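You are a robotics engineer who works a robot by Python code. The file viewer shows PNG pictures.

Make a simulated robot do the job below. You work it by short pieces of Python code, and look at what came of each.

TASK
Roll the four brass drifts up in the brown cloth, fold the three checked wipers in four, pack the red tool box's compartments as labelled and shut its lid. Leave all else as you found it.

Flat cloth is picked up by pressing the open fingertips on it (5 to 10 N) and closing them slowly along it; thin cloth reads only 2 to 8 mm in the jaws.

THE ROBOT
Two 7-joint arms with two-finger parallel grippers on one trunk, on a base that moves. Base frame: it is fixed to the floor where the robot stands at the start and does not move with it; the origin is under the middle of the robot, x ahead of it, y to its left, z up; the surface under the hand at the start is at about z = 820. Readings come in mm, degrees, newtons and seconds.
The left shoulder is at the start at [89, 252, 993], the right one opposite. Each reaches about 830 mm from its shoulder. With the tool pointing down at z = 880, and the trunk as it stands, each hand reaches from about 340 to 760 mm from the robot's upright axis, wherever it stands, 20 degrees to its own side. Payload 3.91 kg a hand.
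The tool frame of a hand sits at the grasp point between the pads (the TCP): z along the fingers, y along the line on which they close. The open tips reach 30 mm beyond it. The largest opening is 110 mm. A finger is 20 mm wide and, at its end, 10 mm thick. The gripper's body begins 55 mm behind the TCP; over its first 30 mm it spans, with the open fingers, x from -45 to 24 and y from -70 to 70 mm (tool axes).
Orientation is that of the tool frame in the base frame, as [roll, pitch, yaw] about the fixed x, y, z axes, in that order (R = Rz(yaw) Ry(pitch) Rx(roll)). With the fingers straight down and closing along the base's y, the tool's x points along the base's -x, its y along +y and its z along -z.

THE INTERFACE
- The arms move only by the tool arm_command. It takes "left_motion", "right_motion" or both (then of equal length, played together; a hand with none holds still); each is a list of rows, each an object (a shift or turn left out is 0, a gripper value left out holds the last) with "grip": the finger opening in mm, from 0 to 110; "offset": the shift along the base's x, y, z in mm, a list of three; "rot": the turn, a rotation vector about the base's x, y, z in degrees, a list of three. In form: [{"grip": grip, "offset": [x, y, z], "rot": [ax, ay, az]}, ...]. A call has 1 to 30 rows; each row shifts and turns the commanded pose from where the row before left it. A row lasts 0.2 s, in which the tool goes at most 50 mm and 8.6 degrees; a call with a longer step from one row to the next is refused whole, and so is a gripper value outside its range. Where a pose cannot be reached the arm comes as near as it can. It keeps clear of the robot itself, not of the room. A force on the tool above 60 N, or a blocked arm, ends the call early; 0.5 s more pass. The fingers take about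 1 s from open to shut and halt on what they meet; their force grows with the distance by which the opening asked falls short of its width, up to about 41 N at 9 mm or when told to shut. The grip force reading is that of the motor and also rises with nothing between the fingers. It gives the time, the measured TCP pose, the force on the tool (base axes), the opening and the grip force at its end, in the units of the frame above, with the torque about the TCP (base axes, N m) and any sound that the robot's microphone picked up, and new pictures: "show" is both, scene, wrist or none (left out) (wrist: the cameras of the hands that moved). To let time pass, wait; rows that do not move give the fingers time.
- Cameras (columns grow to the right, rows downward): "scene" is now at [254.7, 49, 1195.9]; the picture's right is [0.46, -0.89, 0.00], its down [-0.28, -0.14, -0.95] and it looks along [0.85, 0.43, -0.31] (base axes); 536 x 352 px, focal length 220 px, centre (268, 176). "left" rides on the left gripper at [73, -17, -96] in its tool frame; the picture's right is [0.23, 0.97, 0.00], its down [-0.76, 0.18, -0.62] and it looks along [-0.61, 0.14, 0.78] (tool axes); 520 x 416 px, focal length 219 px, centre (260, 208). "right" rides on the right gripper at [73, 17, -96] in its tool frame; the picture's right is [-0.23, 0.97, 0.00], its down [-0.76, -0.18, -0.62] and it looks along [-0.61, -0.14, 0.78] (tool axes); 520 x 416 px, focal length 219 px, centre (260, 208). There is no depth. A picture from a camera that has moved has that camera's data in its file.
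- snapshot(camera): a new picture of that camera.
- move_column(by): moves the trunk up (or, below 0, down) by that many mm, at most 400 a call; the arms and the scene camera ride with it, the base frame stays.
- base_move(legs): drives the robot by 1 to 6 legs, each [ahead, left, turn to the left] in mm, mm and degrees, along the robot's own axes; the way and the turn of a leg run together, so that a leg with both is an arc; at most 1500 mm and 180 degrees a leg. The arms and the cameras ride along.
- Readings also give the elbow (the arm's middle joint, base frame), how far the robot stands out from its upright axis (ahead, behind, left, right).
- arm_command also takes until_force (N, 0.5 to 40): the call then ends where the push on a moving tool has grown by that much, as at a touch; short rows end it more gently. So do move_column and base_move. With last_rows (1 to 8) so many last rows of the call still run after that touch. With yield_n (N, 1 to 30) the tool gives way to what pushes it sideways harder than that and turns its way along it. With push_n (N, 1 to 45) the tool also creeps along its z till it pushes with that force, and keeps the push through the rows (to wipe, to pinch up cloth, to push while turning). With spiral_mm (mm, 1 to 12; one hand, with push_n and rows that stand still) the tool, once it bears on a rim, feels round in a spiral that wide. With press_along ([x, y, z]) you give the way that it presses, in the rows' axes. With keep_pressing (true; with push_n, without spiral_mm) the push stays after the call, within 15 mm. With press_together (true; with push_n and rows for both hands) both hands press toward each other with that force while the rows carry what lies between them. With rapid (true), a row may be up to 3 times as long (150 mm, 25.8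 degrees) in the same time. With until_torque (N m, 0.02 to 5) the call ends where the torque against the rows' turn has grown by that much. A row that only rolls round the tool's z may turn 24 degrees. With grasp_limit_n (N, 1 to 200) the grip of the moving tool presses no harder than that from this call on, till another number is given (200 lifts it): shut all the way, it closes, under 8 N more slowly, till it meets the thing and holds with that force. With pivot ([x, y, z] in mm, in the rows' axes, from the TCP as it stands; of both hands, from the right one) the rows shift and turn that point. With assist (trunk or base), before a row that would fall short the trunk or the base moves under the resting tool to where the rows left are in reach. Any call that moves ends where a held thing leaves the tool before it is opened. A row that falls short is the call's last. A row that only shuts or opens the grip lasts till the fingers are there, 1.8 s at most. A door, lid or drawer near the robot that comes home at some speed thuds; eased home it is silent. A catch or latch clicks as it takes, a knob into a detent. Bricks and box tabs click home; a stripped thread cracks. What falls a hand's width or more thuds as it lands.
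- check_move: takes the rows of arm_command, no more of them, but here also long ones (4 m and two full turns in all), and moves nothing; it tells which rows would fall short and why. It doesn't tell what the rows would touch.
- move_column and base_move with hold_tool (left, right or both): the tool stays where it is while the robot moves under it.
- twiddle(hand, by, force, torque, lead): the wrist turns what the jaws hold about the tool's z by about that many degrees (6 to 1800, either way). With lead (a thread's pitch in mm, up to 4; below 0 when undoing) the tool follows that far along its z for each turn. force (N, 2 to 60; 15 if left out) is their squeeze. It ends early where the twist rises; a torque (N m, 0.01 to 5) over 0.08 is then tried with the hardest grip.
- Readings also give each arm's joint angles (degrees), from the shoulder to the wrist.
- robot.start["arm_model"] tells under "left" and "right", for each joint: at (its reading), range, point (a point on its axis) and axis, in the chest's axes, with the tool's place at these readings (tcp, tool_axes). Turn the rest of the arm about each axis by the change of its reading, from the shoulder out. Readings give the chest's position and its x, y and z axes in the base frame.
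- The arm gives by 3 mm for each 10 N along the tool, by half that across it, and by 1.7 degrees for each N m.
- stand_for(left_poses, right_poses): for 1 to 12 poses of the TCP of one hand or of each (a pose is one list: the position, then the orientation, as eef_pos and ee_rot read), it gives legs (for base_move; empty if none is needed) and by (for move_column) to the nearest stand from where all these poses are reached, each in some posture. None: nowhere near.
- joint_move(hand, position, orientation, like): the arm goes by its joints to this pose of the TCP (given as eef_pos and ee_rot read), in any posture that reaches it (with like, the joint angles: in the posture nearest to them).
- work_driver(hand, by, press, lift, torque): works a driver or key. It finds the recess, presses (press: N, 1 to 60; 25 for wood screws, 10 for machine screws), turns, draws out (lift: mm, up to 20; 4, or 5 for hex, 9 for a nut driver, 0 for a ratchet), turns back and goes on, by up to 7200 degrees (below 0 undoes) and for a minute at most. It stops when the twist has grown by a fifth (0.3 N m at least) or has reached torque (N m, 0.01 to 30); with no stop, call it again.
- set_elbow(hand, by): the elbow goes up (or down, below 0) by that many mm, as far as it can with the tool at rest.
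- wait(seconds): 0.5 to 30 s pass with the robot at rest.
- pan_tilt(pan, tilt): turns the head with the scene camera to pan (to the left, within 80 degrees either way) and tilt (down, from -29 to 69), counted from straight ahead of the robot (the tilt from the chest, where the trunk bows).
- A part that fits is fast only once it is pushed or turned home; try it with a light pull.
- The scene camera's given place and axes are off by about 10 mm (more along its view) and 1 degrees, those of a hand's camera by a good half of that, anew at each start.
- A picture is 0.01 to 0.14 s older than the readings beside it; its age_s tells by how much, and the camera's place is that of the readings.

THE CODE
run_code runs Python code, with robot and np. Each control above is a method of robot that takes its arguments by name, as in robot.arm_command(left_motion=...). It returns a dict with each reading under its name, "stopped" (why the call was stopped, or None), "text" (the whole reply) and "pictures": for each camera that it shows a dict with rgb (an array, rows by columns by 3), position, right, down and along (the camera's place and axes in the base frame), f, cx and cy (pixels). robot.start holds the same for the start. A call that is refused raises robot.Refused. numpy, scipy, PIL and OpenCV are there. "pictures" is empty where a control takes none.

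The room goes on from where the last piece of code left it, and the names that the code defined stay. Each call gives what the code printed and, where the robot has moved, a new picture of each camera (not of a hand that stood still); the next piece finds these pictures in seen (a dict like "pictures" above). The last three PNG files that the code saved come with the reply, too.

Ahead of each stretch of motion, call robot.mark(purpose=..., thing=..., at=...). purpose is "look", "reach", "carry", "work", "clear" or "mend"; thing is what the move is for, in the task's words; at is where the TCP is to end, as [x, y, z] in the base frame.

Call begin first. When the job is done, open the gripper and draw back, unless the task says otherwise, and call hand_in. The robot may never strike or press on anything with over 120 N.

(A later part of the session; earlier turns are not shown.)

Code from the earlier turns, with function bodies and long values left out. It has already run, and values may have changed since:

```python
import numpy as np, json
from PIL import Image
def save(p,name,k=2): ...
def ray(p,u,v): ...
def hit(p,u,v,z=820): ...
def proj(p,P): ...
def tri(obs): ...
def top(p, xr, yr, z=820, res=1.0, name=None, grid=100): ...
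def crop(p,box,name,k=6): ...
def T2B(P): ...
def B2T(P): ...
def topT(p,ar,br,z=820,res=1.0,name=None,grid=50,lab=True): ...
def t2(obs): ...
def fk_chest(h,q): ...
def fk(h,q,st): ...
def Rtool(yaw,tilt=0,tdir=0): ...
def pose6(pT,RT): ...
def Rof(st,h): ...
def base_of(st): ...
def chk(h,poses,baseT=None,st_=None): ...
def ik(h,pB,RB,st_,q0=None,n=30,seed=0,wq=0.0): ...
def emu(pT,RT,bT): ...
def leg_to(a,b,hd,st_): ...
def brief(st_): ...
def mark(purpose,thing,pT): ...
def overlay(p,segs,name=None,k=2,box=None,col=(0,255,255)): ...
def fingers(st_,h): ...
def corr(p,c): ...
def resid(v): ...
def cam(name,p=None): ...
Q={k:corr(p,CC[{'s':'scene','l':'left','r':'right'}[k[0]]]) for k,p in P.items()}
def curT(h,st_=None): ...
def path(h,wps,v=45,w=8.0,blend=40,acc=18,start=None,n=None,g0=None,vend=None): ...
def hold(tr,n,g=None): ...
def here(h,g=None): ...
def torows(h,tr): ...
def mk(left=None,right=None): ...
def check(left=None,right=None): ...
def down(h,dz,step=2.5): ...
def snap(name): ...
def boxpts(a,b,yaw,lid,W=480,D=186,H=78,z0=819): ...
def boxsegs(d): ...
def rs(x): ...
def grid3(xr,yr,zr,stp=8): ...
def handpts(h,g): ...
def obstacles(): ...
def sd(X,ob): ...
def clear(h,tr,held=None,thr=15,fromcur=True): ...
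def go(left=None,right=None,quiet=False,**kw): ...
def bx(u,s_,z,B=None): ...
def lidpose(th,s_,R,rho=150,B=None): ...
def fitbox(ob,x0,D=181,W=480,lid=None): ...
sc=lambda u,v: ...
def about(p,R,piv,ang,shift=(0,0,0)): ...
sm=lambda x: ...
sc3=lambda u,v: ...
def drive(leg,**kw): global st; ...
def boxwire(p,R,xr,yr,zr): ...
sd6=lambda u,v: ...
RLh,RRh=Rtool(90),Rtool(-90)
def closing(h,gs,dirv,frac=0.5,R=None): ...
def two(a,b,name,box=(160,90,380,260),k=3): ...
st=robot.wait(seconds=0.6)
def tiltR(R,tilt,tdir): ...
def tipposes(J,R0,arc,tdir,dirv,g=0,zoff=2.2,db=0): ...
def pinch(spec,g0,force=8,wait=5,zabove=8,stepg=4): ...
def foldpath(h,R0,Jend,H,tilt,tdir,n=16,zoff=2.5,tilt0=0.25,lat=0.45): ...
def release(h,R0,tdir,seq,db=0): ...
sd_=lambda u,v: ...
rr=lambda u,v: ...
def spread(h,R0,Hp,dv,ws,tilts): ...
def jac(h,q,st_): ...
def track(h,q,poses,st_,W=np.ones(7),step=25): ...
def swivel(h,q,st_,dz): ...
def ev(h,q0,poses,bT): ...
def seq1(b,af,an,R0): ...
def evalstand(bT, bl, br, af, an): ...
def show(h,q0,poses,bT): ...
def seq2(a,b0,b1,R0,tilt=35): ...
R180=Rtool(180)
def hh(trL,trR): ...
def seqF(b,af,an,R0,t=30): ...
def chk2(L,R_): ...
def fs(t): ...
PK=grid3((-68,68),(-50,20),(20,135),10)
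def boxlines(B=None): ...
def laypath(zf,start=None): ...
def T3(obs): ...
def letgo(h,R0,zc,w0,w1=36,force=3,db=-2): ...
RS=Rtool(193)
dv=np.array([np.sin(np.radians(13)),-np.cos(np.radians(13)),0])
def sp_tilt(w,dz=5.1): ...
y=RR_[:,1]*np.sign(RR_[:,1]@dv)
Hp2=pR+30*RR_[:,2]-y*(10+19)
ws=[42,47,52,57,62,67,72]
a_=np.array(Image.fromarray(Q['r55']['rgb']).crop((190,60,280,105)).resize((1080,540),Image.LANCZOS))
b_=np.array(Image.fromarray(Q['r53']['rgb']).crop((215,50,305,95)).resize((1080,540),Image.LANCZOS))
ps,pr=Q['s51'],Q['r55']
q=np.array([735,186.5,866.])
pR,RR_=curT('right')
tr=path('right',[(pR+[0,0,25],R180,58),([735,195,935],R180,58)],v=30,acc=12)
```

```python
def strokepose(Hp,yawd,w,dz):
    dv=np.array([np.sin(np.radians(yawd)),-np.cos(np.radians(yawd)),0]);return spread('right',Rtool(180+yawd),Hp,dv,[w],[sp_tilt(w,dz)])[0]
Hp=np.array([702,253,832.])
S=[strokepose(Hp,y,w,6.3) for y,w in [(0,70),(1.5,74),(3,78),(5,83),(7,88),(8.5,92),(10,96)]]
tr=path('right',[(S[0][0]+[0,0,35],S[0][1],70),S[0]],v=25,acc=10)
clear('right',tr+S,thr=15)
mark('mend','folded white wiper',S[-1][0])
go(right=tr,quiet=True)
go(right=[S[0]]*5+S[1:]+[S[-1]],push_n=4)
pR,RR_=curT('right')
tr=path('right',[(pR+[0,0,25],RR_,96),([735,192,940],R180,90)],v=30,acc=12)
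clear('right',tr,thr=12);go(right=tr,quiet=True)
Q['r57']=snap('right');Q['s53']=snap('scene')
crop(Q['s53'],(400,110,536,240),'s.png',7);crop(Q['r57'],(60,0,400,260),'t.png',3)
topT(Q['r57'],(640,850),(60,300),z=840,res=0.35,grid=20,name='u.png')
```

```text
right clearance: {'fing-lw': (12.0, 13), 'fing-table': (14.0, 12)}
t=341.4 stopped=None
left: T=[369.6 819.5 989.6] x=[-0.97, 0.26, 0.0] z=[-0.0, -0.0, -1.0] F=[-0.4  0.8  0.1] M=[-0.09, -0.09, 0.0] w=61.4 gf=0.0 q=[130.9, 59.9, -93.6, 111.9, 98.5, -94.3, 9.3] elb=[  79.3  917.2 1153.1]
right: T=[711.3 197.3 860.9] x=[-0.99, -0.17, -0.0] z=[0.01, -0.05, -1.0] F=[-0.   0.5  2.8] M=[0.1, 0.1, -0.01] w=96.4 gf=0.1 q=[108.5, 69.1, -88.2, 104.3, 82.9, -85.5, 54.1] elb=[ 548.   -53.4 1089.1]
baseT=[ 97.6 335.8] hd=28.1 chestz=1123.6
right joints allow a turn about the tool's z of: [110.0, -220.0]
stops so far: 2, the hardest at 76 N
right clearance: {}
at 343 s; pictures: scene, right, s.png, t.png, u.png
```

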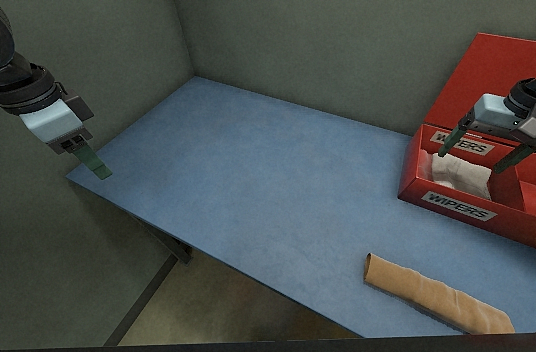

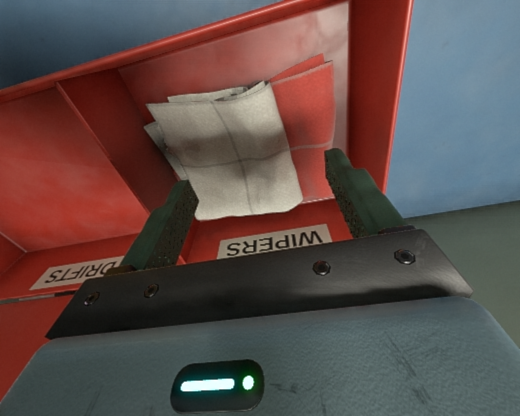

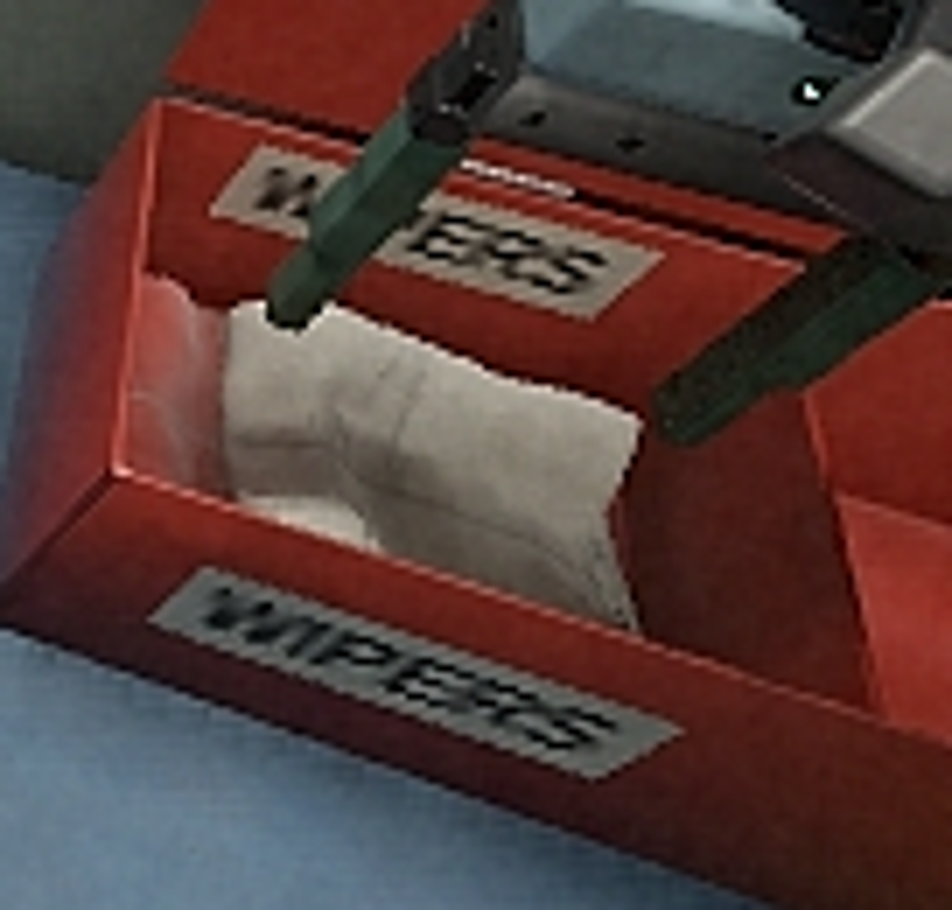

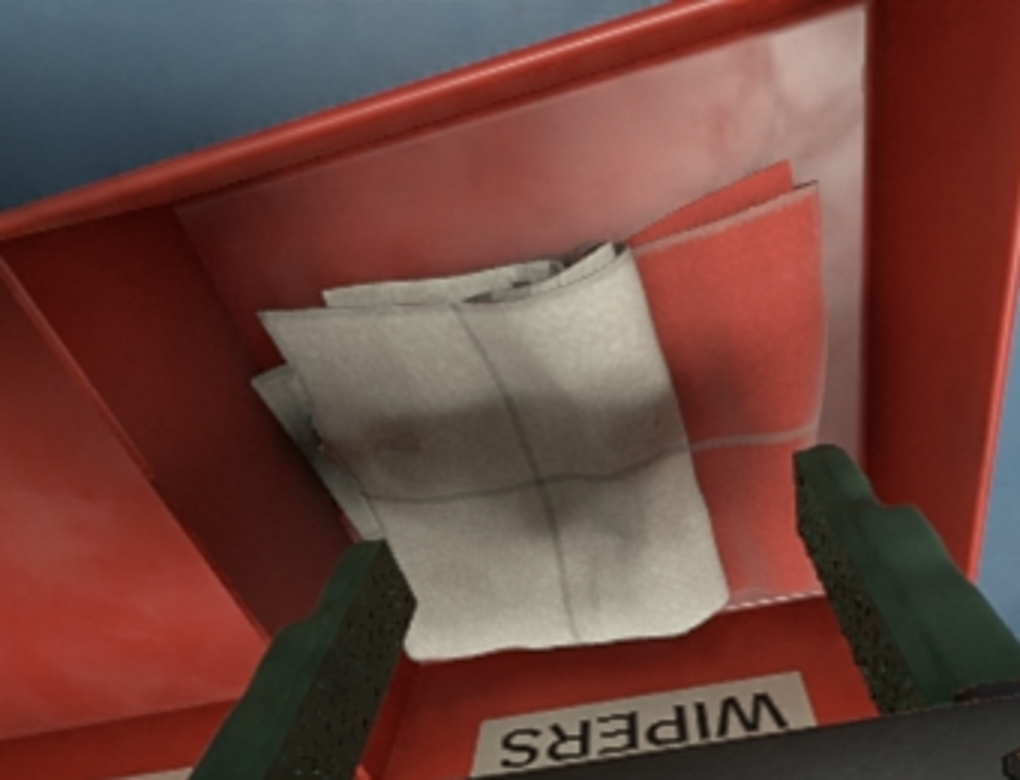

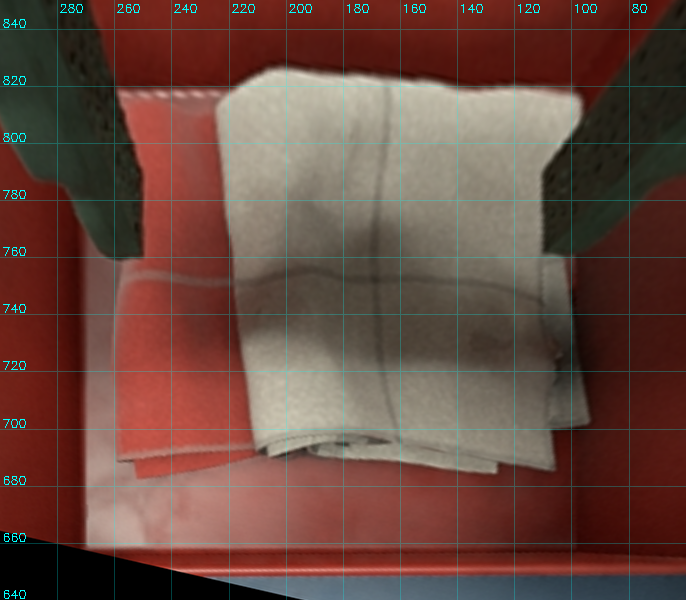

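```python
def lidpt(th,rho,b): t=np.radians(th);return np.array([837-rho*np.cos(t),b,899+rho*np.sin(t)])
def supp(th,az,tilt,rho=198,b=40):
    R=Rtool(az,tilt,az);E=lidpt(th,rho,b);return (E-10*R[:,0]-30*R[:,2],R)
def hookR(az,roll=14):
    # fingers level, pointing to azimuth az; they close across the lid; camera up
    z=np.array([np.cos(np.radians(az)),np.sin(np.radians(az)),0]);x=np.array([0,0,1.]);return np.stack([x,np.cross(z,x),z],1)
YS=[([433,-115,950],R180),([433,-115,853],R180),([440,-125,1020],R180),([745,20,1050],R180),([745,135,935],R180),([745,210,875],R180),([735,200,950],R180)]
RS_=[([560,210,950],Rtool(230)),([470,210,852],RRh),([470,210,990],RRh),([755,-58,990],RRh),([755,-58,875],RRh),([710,-58,856],RRh),([710,-58,980],RRh)]
LS=[([700,0,1050],Rtool(320,30,10))]+[supp(th,20,62) for th in (84,60,40,20,0)]
HS=[([650,450,1020],Rtool(60,40,-40)),([835,300,1000],hookR(-45)),([790,300,1000],hookR(-50))]
qRc=np.array(st['right_joint angles']);qLc=np.array(st['left_joint angles'])
for bT_ in [(90,300,5),(110,260,0),(100,320,10),(80,280,5),(110,300,0)]:
    o,el=ev('right',qRc,YS+RS_+LS,bT_);o2,el2=ev('left',qLc,HS,bT_)
    print(bT_,'q4',[int(x[0][3]) for x in o],'\n   margin',[int(x[2]) for x in o],max(x[3] for x in o)<0.05,'left',[(int(x[0][3]),int(x[2])) for x in o2],int(el2[:,1].max()))
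```

```text
(90, 300, 5) q4 [134, 132, 129, 62, 65, 58, 64, 111, 127, 128, 57, 58, 74, 74, 103, 98, 117, 129, 134, 133] 
   margin [9, 11, 10, 8, 19, 25, 17, 15, 16, 13, 14, 26, 27, 14, 32, 22, 26, 14, 9, 10] True left [(108, 35), (57, 32), (71, 39)] 781
(110, 260, 0) q4 [138, 136, 133, 61, 61, 50, 57, 106, 122, 122, 60, 60, 76, 76, 104, 99, 118, 130, 136, 134] 
   margin [5, 7, 10, 9, 20, 26, 19, 17, 21, 15, 15, 26, 28, 15, 32, 31, 25, 13, 7, 9] True left [(117, 26), (76, 50), (86, 55)] 778
(100, 320, 10) q4 [135, 133, 130, 72, 77, 72, 77, 120, 135, 136, 67, 67, 81, 82, 109, 104, 122, 133, 138, 136] 
   margin [8, 10, 10, 5, 17, 22, 15, 13, 8, 7, 11, 25, 28, 12, 31, 20, 21, 10, 5, 7] True left [(104, 39), (49, 21), (64, 29)] 784
(80, 280, 5) q4 [134, 132, 129, 58, 60, 50, 57, 107, 123, 124, 54, 55, 72, 72, 101, 96, 116, 128, 134, 132] 
   margin [9, 11, 10, 8, 20, 25, 18, 16, 20, 14, 14, 26, 28, 14, 32, 24, 27, 15, 9, 11] True left [(106, 37), (55, 33), (68, 40)] 769
(110, 300, 0) q4 [134, 132, 129, 61, 64, 56, 62, 110, 126, 127, 57, 58, 74, 74, 103, 98, 117, 129, 135, 133] 
   margin [9, 11, 10, 9, 20, 25, 18, 16, 17, 14, 14, 26, 27, 14, 33, 23, 26, 14, 8, 10] True left [(117, 26), (73, 45), (84, 50)] 796
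at 343 s; pictures: none, as the robot has not moved
```

```python
tr=path('right',[([700,185,965],Rtool(186),80),([586,143,960],Rtool(208),46)],v=45,acc=16)
clear('right',tr,thr=20)
if check(right=tr):
    mark('reach','folded yellow wiper',[450,-100,960])
    go(right=tr,quiet=True)
    leg=leg_to(108,300,0,st);print(leg);drive(leg)
    Q['r58']=snap('right');Q['s54']=snap('scene')
    topT(Q['r58'],(345,535),(-240,-40),z=828,res=0.3,grid=20,name='t.png')
    Image.fromarray(Q['s54']['rgb']).resize((1072,704),Image.LANCZOS).save('s.png')
```

```text
right clearance: {}
rows 7 every row is in reach
[1.4366043141430689, -37.62873199063861, -28.1]
t=346.9 stopped=None
left: T=[577.3 598.  989.6] x=[-0.73, 0.68, 0.0] z=[-0.0, -0.0, -1.0] F=[-0.2  0.3 -0.3] M=[-0.03, -0.04, 0.0] w=61.4 gf=0.1 q=[130.9, 59.9, -93.6, 111.9, 98.5, -94.4, 9.3] elb=[ 368.4  822.  1153. ]
right: T=[447.3 -99.8 959.6] x=[-1.0, 0.01, -0.01] z=[0.01, -0.0, -1.0] F=[ 0.2 -0.2  0.1] M=[0.02, 0.05, 0.01] w=45.2 gf=0.0 q=[112.6, 90.3, -76.5, 133.4, 94.9, -95.2, 43.5] elb=[ 203.2 -287.2 1118.1]
baseT=[106.3 301.2] hd=-0.2 chestz=1123.6
stops so far: 2, the hardest at 76 N
at 347 s; pictures: scene, right, left, t.png, s.png
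```

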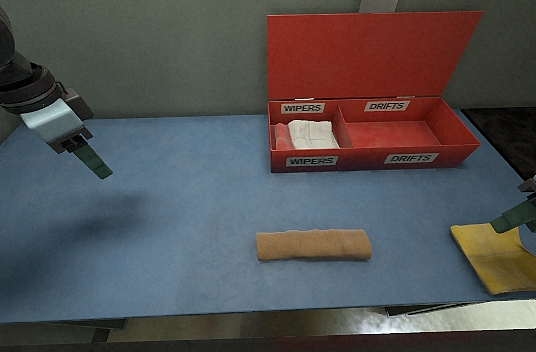

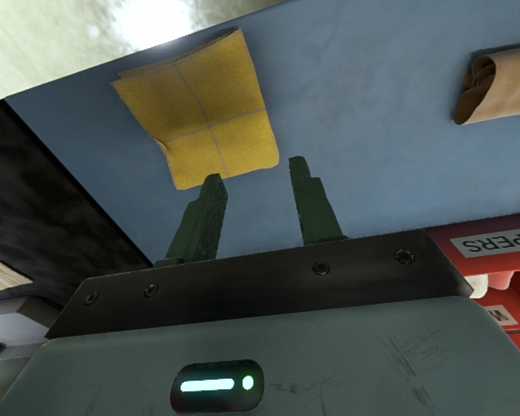

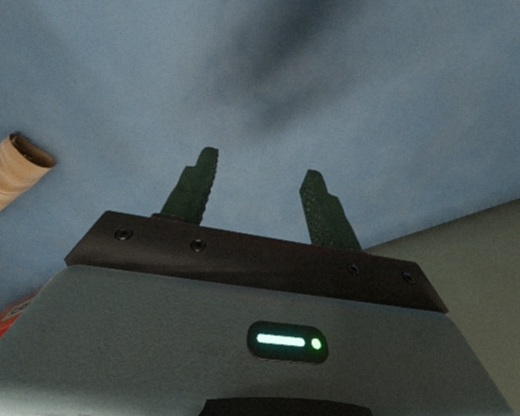

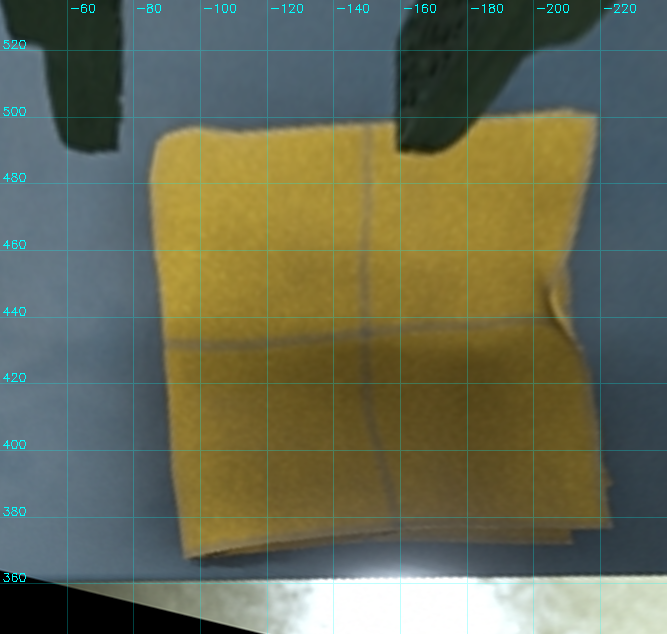

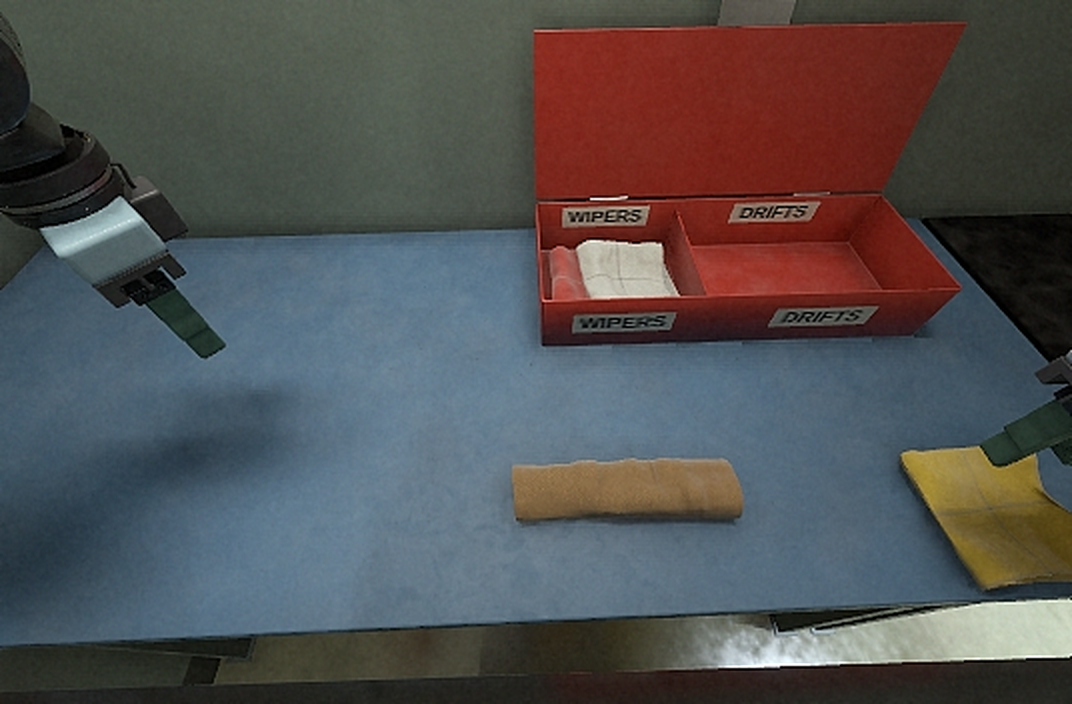

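```python
RYw=Rtool(184);dYw=np.array([np.sin(np.radians(4)),-np.cos(np.radians(4)),0])
tr=path('right',[([436,-119,900],RYw,46),([435,-121,876],RYw,46)],v=40,acc=14)
if check(right=tr):
    mark('reach','folded yellow wiper',[436,-141,853])
    go(right=tr,quiet=True)
    Q['r59']=snap('right');topT(Q['r59'],(380,500),(-180,-60),z=828,res=0.25,grid=10,name='u.png')
    im=topT(Q['r59'],(405,415),(-130,-60),z=828,res=0.5,grid=0).astype(float)
    yel=(im[...,0]-im[...,2]).mean(0);edge=-60-0.5*np.argmax(yel>yel.max()*0.4);print('crease b at a=410:',edge,curT('right')[0])
    if abs(edge+90.5)<3:
        pinch({'right':((435,-121),RYw,dYw)},46,force=9,zabove=11)
        Q['r60']=snap('right');crop(Q['r60'],(50,20,370,260),'t.png',3)
```

```text
rows 5 every row is in reach
crease b at a=410: -91.0 [ 434.6 -121.4  875.9]
t=352.5 stopped=None
left: T=[577.1 598.2 989.5] x=[-0.73, 0.68, 0.0] z=[-0.0, -0.0, -1.0] F=[ 0.   0.4 -0.1] M=[-0.06, -0.01, 0.0] w=61.4 gf=0.0 q=[130.9, 59.9, -93.6, 111.9, 98.5, -94.3, 9.3] elb=[ 368.4  822.  1153. ]
right: T=[ 437.4 -140.5  852.9] x=[-1.0, -0.07, -0.0] z=[0.0, 0.01, -1.0] F=[-0.   1.9  9.1] M=[0.15, 0.11, 0.0] w=11.2 gf=41.3 q=[98.7, 95.2, -85.5, 129.2, 81.7, -76.6, 30.6] elb=[ 175.5 -287.7 1116.1]
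baseT=[106.3 301.1] hd=-0.2 chestz=1123.7
right joints allow a turn about the tool's z of: [140.0, -200.0]
stops so far: 2, the hardest at 76 N
at 353 s; pictures: scene, right, u.png, t.png
```

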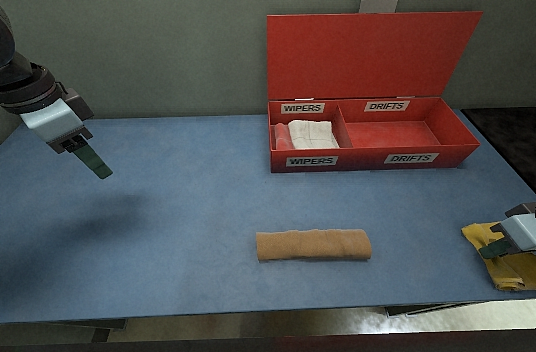

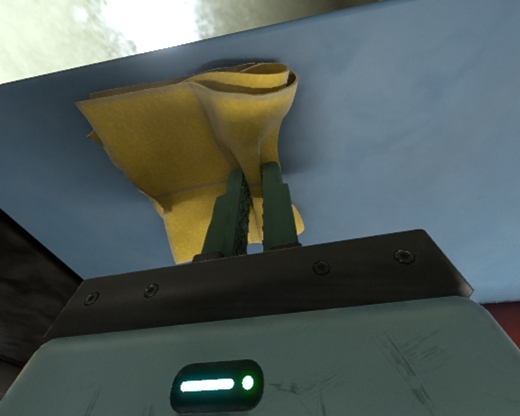

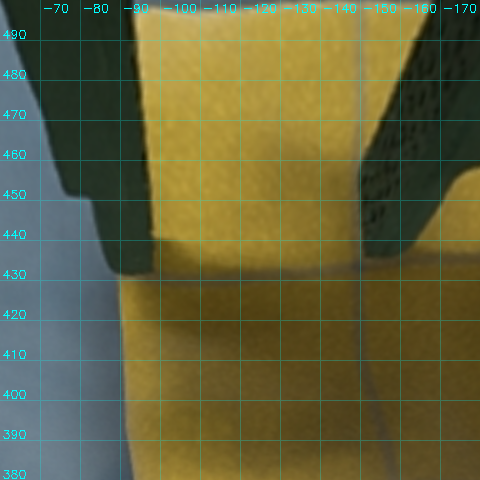

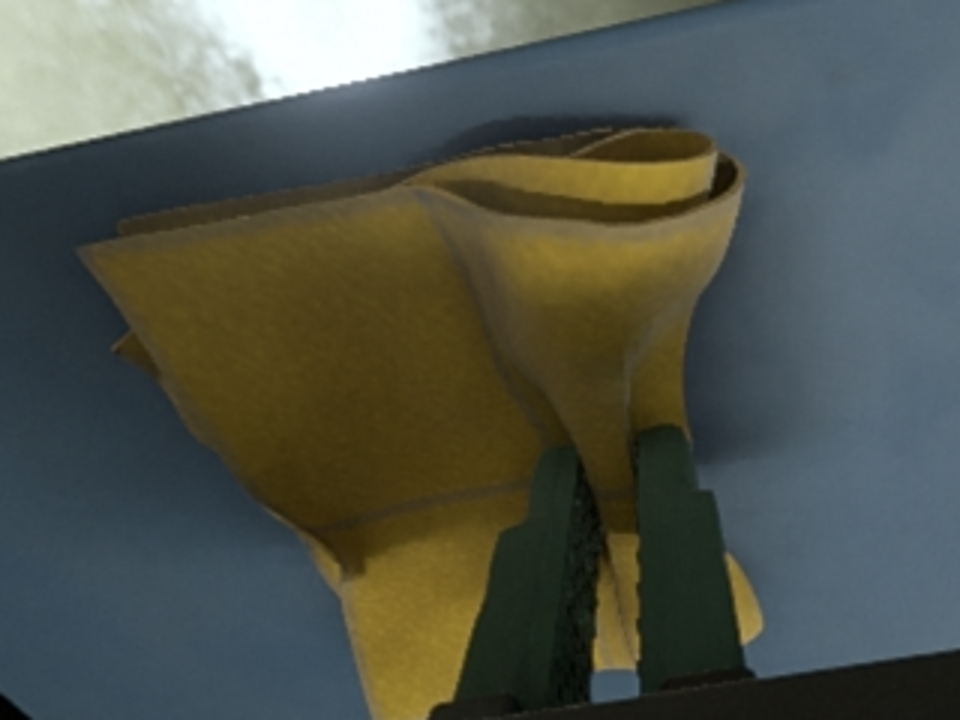

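```python
pR,_=curT('right')
w=[(pR+[0,-8,50],RYw,0),([450,-160,1015],RYw,0),([570,-135,1066],R180,0),([742,-60,1064],R180,0),([745,10,1008],R180,0),([745,75,984],R180,0),([745,108,960],R180,0),([745,138,946],R180,0)]
tr=path('right',w,v=42,acc=9,blend=40)
print(len(tr));clear('right',tr,thr=20);clear('right',tr[5:15],held=PK,fromcur=False)
if check(right=tr):
    mark('carry','folded yellow wiper',[745,210,870])
    go(right=tr)
    Q['r61']=snap('right');Q['s55']=snap('scene')
    crop(Q['s55'],(260,60,420,180),'s.png',7);crop(Q['r61'],(60,20,440,260),'t.png',3)
```

```text
22
right clearance: {'fing-table': (10.9, 1)}
right clearance: {}
rows 22 every row is in reach
t=357.4 stopped=None
left: T=[577.6 597.5 989.5] x=[-0.73, 0.68, 0.0] z=[-0.0, -0.0, -1.0] F=[0.2 0.3 0. ] M=[-0.06, 0.01, 0.01] w=61.4 gf=0.0 q=[130.8, 59.9, -93.7, 111.9, 98.4, -94.2, 9.3] elb=[ 368.1  822.  1153.9]
right: T=[745.1 137.  942.6] x=[-1.0, 0.0, 0.0] z=[-0.0, -0.0, -1.0] F=[ 0.1 -0.5 -0.3] M=[0.09, 0.06, 0.01] w=11.2 gf=41.5 q=[117.3, 20.7, -83.9, 63.1, 86.4, -94.7, 42.1] elb=[ 497.7  -44.9 1110.9]
baseT=[106.4 301.1] hd=-0.2 chestz=1124.6
right joints allow a turn about the tool's z of: [130.0, -210.0]
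stops so far: 2, the hardest at 76 N
at 357 s; pictures: scene, right, s.png, t.png
```

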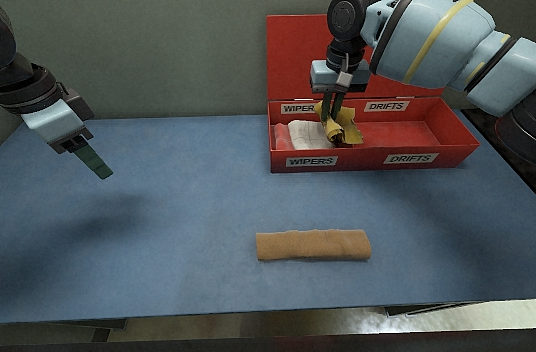

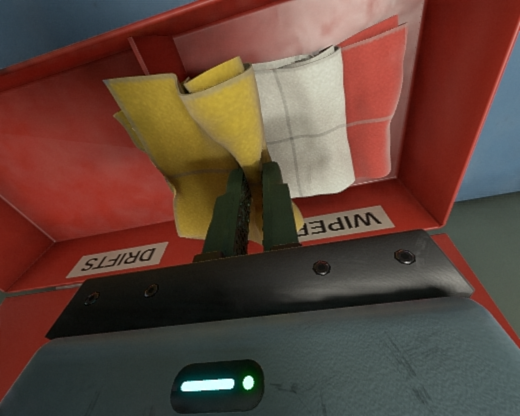

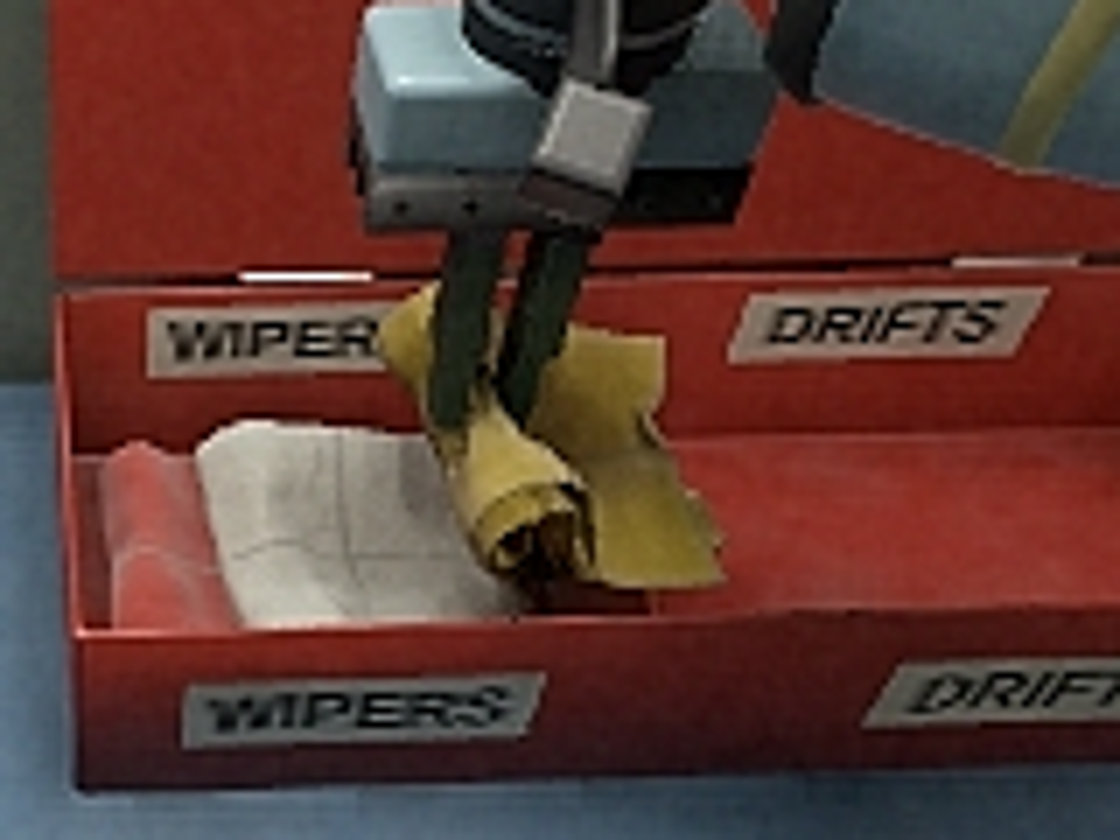

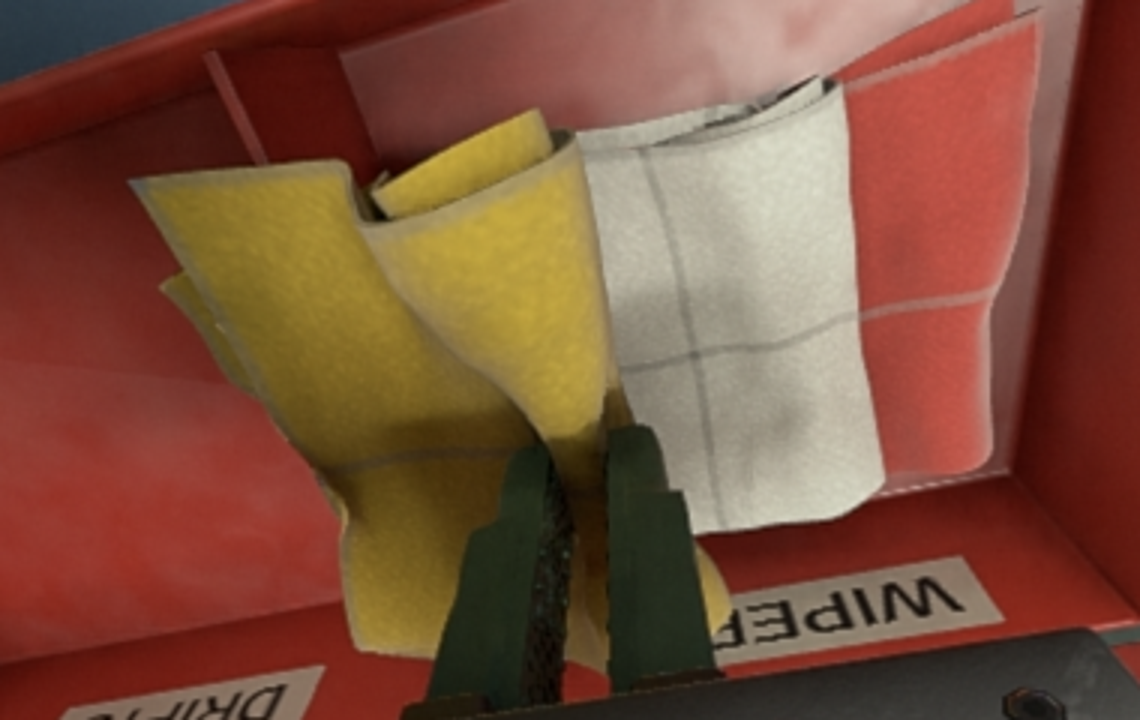

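```python
w=[([745,175,928],R180,0),([745,198,902],R180,0),([745,207,882],R180,0)]
trB=path('right',w,v=17,acc=9,blend=20)
clear('right',trB,thr=20)
if check(right=trB):
    go(right=trB)
    Q['r62']=snap('right');Q['s56']=snap('scene')
    crop(Q['s56'],(260,70,400,180),'s.png',8);crop(Q['r62'],(20,0,440,260),'t.png',3)
    topT(Q['r62'],(640,850),(60,300),z=850,res=0.35,grid=20,name='u.png')
```

```text
right clearance: {}
rows 8 every row is in reach
t=359.4 stopped=None
left: T=[577.6 597.5 989.6] x=[-0.73, 0.68, 0.0] z=[-0.0, -0.0, -1.0] F=[0.2 0.2 0.1] M=[-0.05, 0.01, 0.0] w=61.4 gf=0.1 q=[130.9, 59.9, -93.6, 112.0, 98.5, -94.4, 9.3] elb=[ 368.1  822.1 1153.1]
right: T=[744.3 207.2 881.5] x=[-1.0, 0.0, -0.0] z=[0.0, -0.0, -1.0] F=[ 0.2 -0.3  0.2] M=[0.05, 0.06, 0.01] w=11.2 gf=41.5 q=[112.8, 11.2, -86.6, 57.1, 83.7, -88.6, 45.6] elb=[ 507.3    8.9 1081. ]
baseT=[106.4 301.1] hd=-0.2 chestz=1123.4
right joints allow a turn about the tool's z of: [130.0, -210.0]
stops so far: 2, the hardest at 76 N
at 359 s; pictures: scene, right, s.png, t.png, u.png
```

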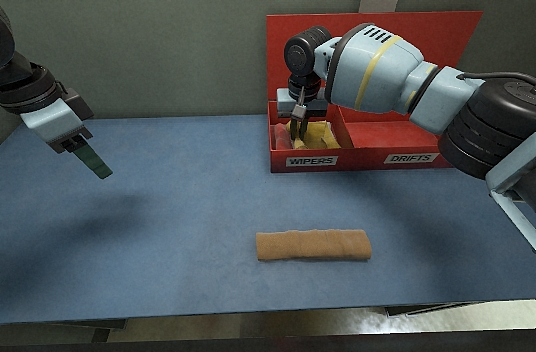

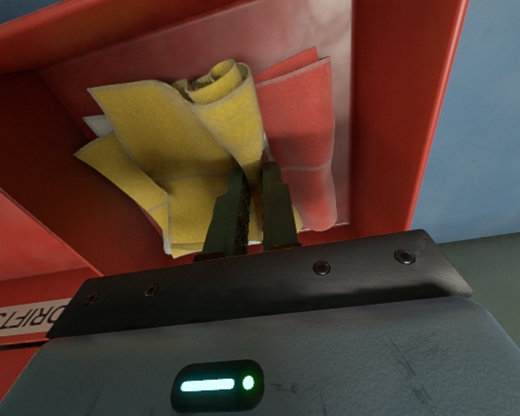

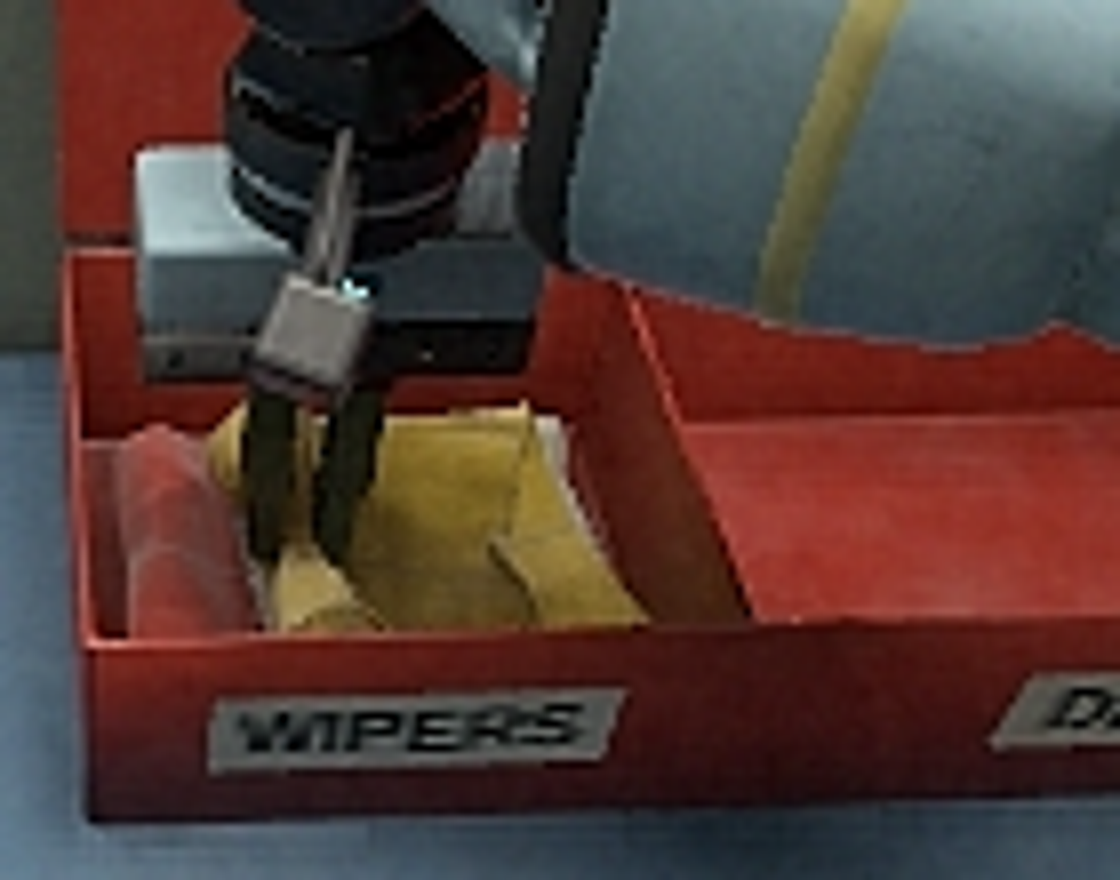

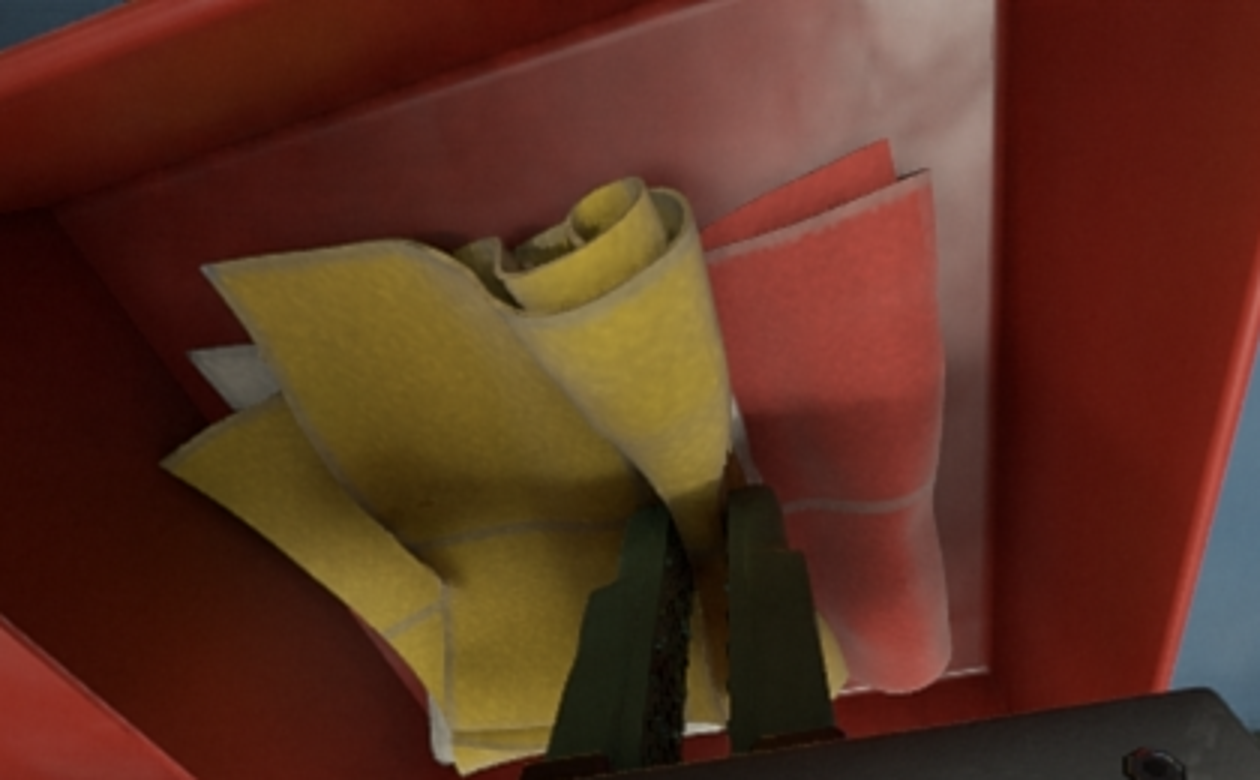

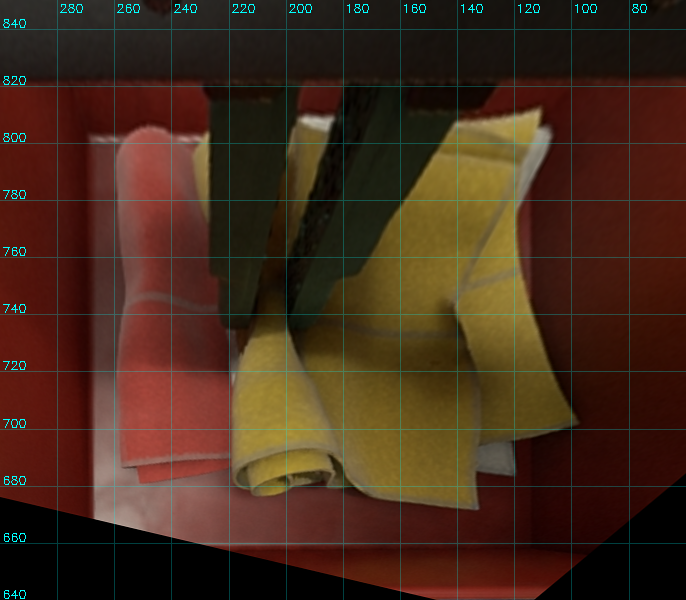

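```python
tr=[(np.array(p,float),R180,0) for p in [(745,216,883),(745,225,881),(745,224,876),(745,219,872),(745,217,871)]]
tr+=[(np.array([745,217-(w-11)/2,871.]),R180,float(w)) for w in (17,23,29,35,41,47,50)]
e=tr[-1][0]
tr+=path('right',[(e+[0,0,25],R180,50),([735,192,940],R180,54)],v=30,acc=12,start=tr[-1][:2],g0=50)
clear('right',tr,thr=15)
mark('clear','folded yellow wiper',[735,192,940])
go(right=tr)
Q['r63']=snap('right');Q['s57']=snap('scene')
crop(Q['s57'],(260,70,400,180),'s.png',8);crop(Q['r63'],(60,0,400,260),'t.png',3)
topT(Q['r63'],(640,850),(60,300),z=850,res=0.35,grid=20,name='u.png')
```

```text
right clearance: {}
t=363.1 stopped=None
left: T=[577.6 597.5 989.4] x=[-0.73, 0.68, 0.0] z=[-0.0, -0.0, -1.0] F=[0.  0.4 0.1] M=[-0.05, -0.02, 0.0] w=61.4 gf=0.0 q=[130.9, 59.9, -93.6, 111.9, 98.5, -94.3, 9.3] elb=[ 368.1  822.1 1153.1]
right: T=[735.2 192.1 940.6] x=[-1.0, -0.01, 0.0] z=[-0.0, -0.0, -1.0] F=[ 0.2 -0.2  0. ] M=[0.01, 0.05, 0.01] w=52.8 gf=0.0 q=[117.4, 15.0, -84.2, 62.7, 86.4, -94.3, 46.9] elb=[ 505.6  -13.  1110. ]
baseT=[106.4 301.1] hd=-0.2 chestz=1123.6
right joints allow a turn about the tool's z of: [120.0, -210.0]
stops so far: 2, the hardest at 76 N
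at 363 s; pictures: scene, right, s.png, t.png, u.png
```

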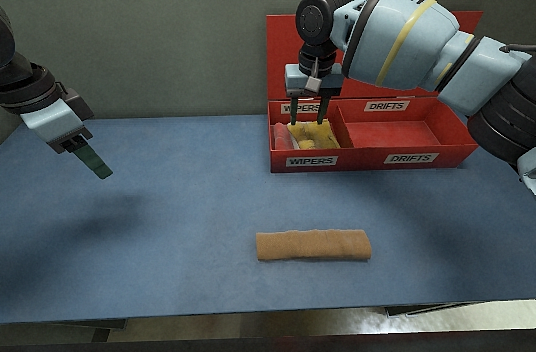

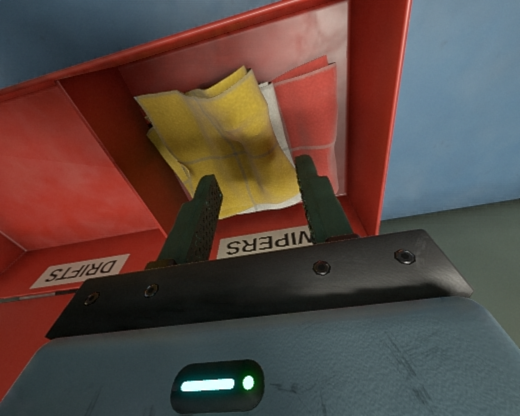

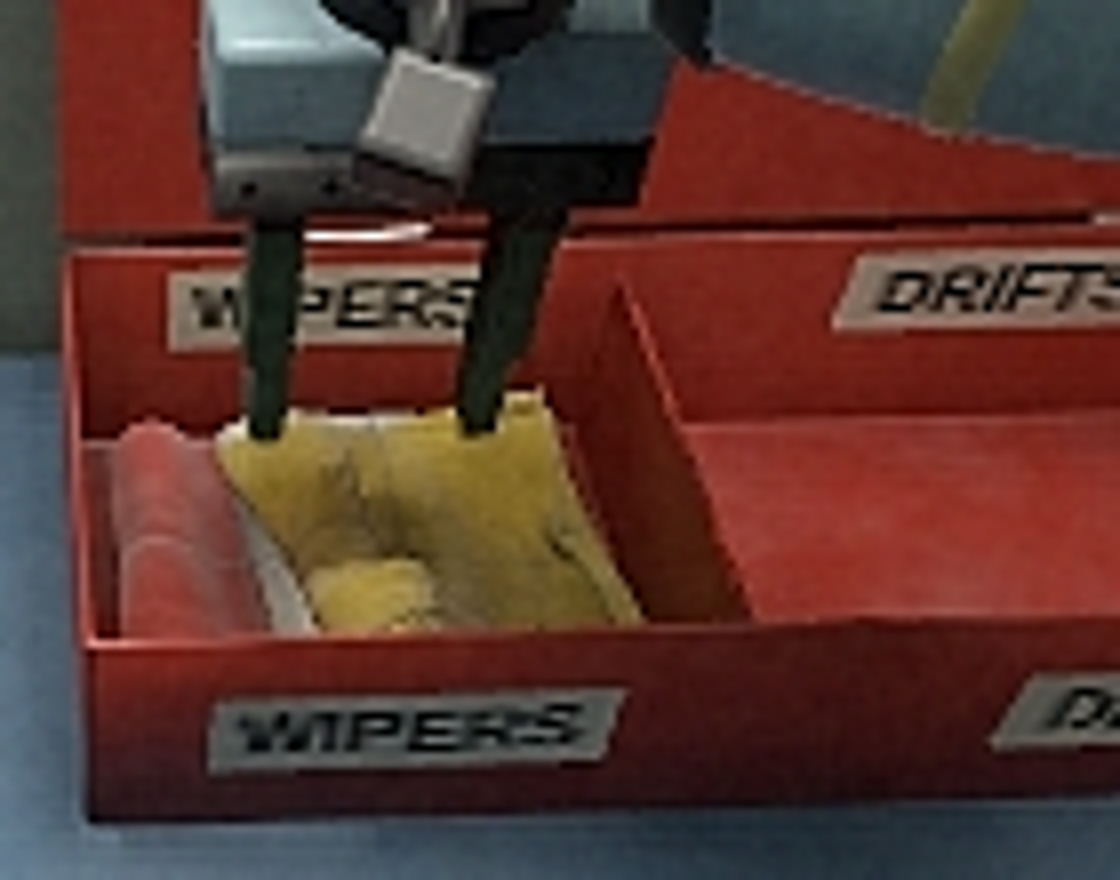

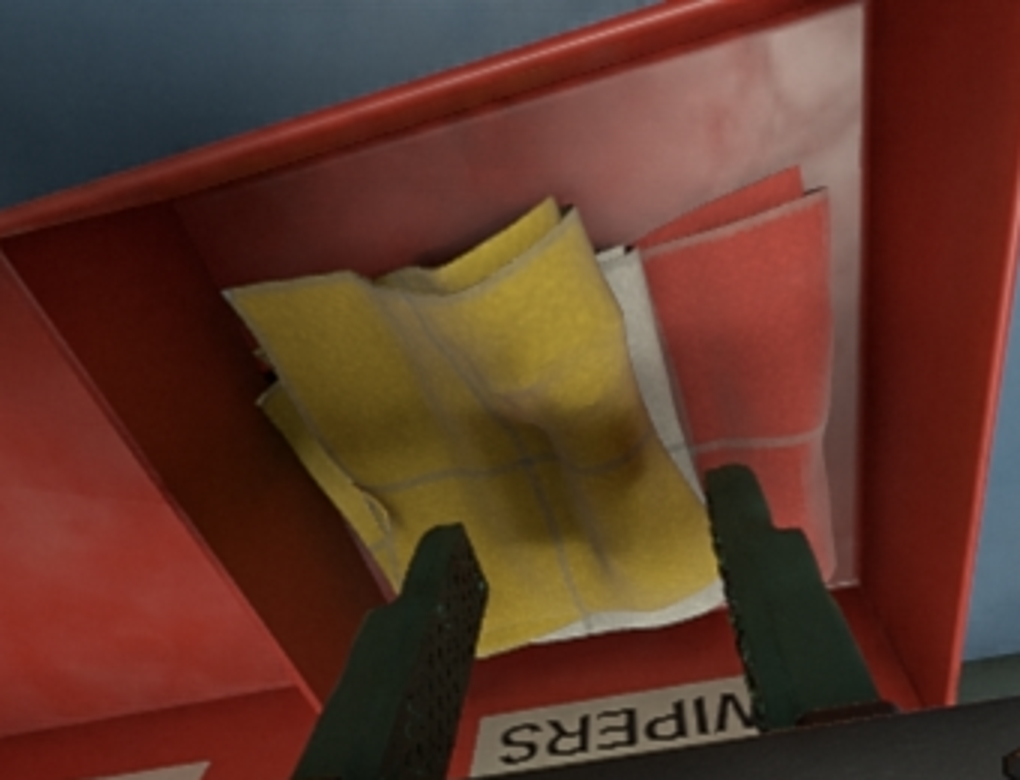

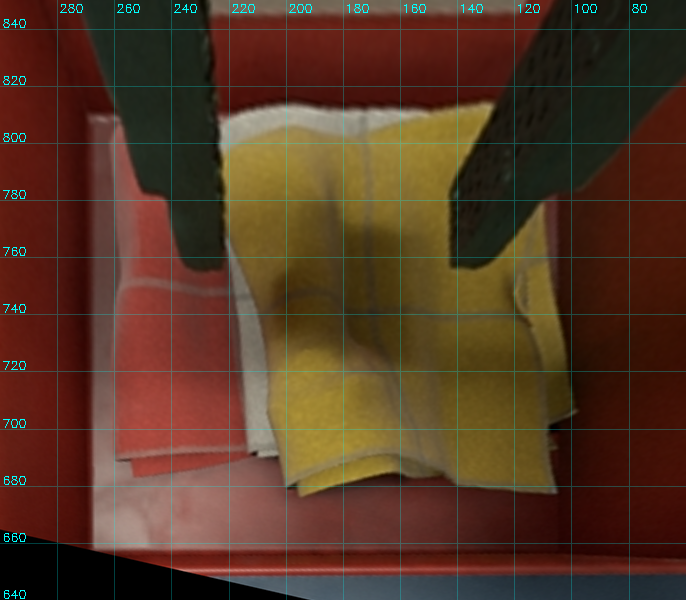

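```python
dvp=np.array([0,1.,0]);Hp=np.array([728,129,839.])
WS=[16,22,29,36,44,52,60,68,76,84,90];TS=[3,4.5,5.3,5.6,5.6,5.4,5,4.4,3.8,3.2,2.8]
S=spread('right',R180,Hp,dvp,WS,TS)
tr=path('right',[(S[0][0]+[0,0,35],S[0][1],16),S[0]],v=28,acc=10)
clear('right',tr+S,thr=20)
if check(right=tr+S):
    mark('mend','folded yellow wiper',S[-1][0])
    go(right=tr,quiet=True)
    go(right=[S[0]]*5+S[1:]+[S[-1]],push_n=4)
    pR,RR_=curT('right')
    tr=path('right',[(pR+[0,0,28],RR_,90),([735,190,945],R180,84)],v=30,acc=12)
    clear('right',tr,thr=12);go(right=tr,quiet=True)
    Q['r64']=snap('right');Q['s58']=snap('scene')
    crop(Q['s58'],(260,70,400,180),'s.png',8);crop(Q['r64'],(60,0,400,260),'t.png',3)
    topT(Q['r64'],(640,850),(60,300),z=848,res=0.35,grid=20,name='u.png')
```

```text
right clearance: {}
rows 17 every row is in reach
t=368.2 stopped=None
left: T=[577.5 597.4 989.6] x=[-0.73, 0.68, 0.0] z=[-0.0, -0.0, -1.0] F=[-0.3  0.5  0.1] M=[-0.05, -0.06, 0.0] w=61.4 gf=0.1 q=[130.9, 59.9, -93.6, 111.9, 98.5, -94.3, 9.3] elb=[ 368.1  822.1 1153.1]
right: T=[728.5 183.6 863. ] x=[-1.0, 0.0, 0.0] z=[-0.0, 0.05, -1.0] F=[ 0.1 -1.3  2.1] M=[0.08, 0.08, 0.01] w=90.1 gf=0.1 q=[109.7, 18.1, -85.1, 65.7, 83.4, -86.4, 47.1] elb=[ 497.7  -30.3 1066. ]
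baseT=[106.4 301.1] hd=-0.2 chestz=1123.7
right joints allow a turn about the tool's z of: [120.0, -220.0]
stops so far: 2, the hardest at 76 N
right clearance: {}
at 370 s; pictures: scene, right, s.png, t.png, u.png
```

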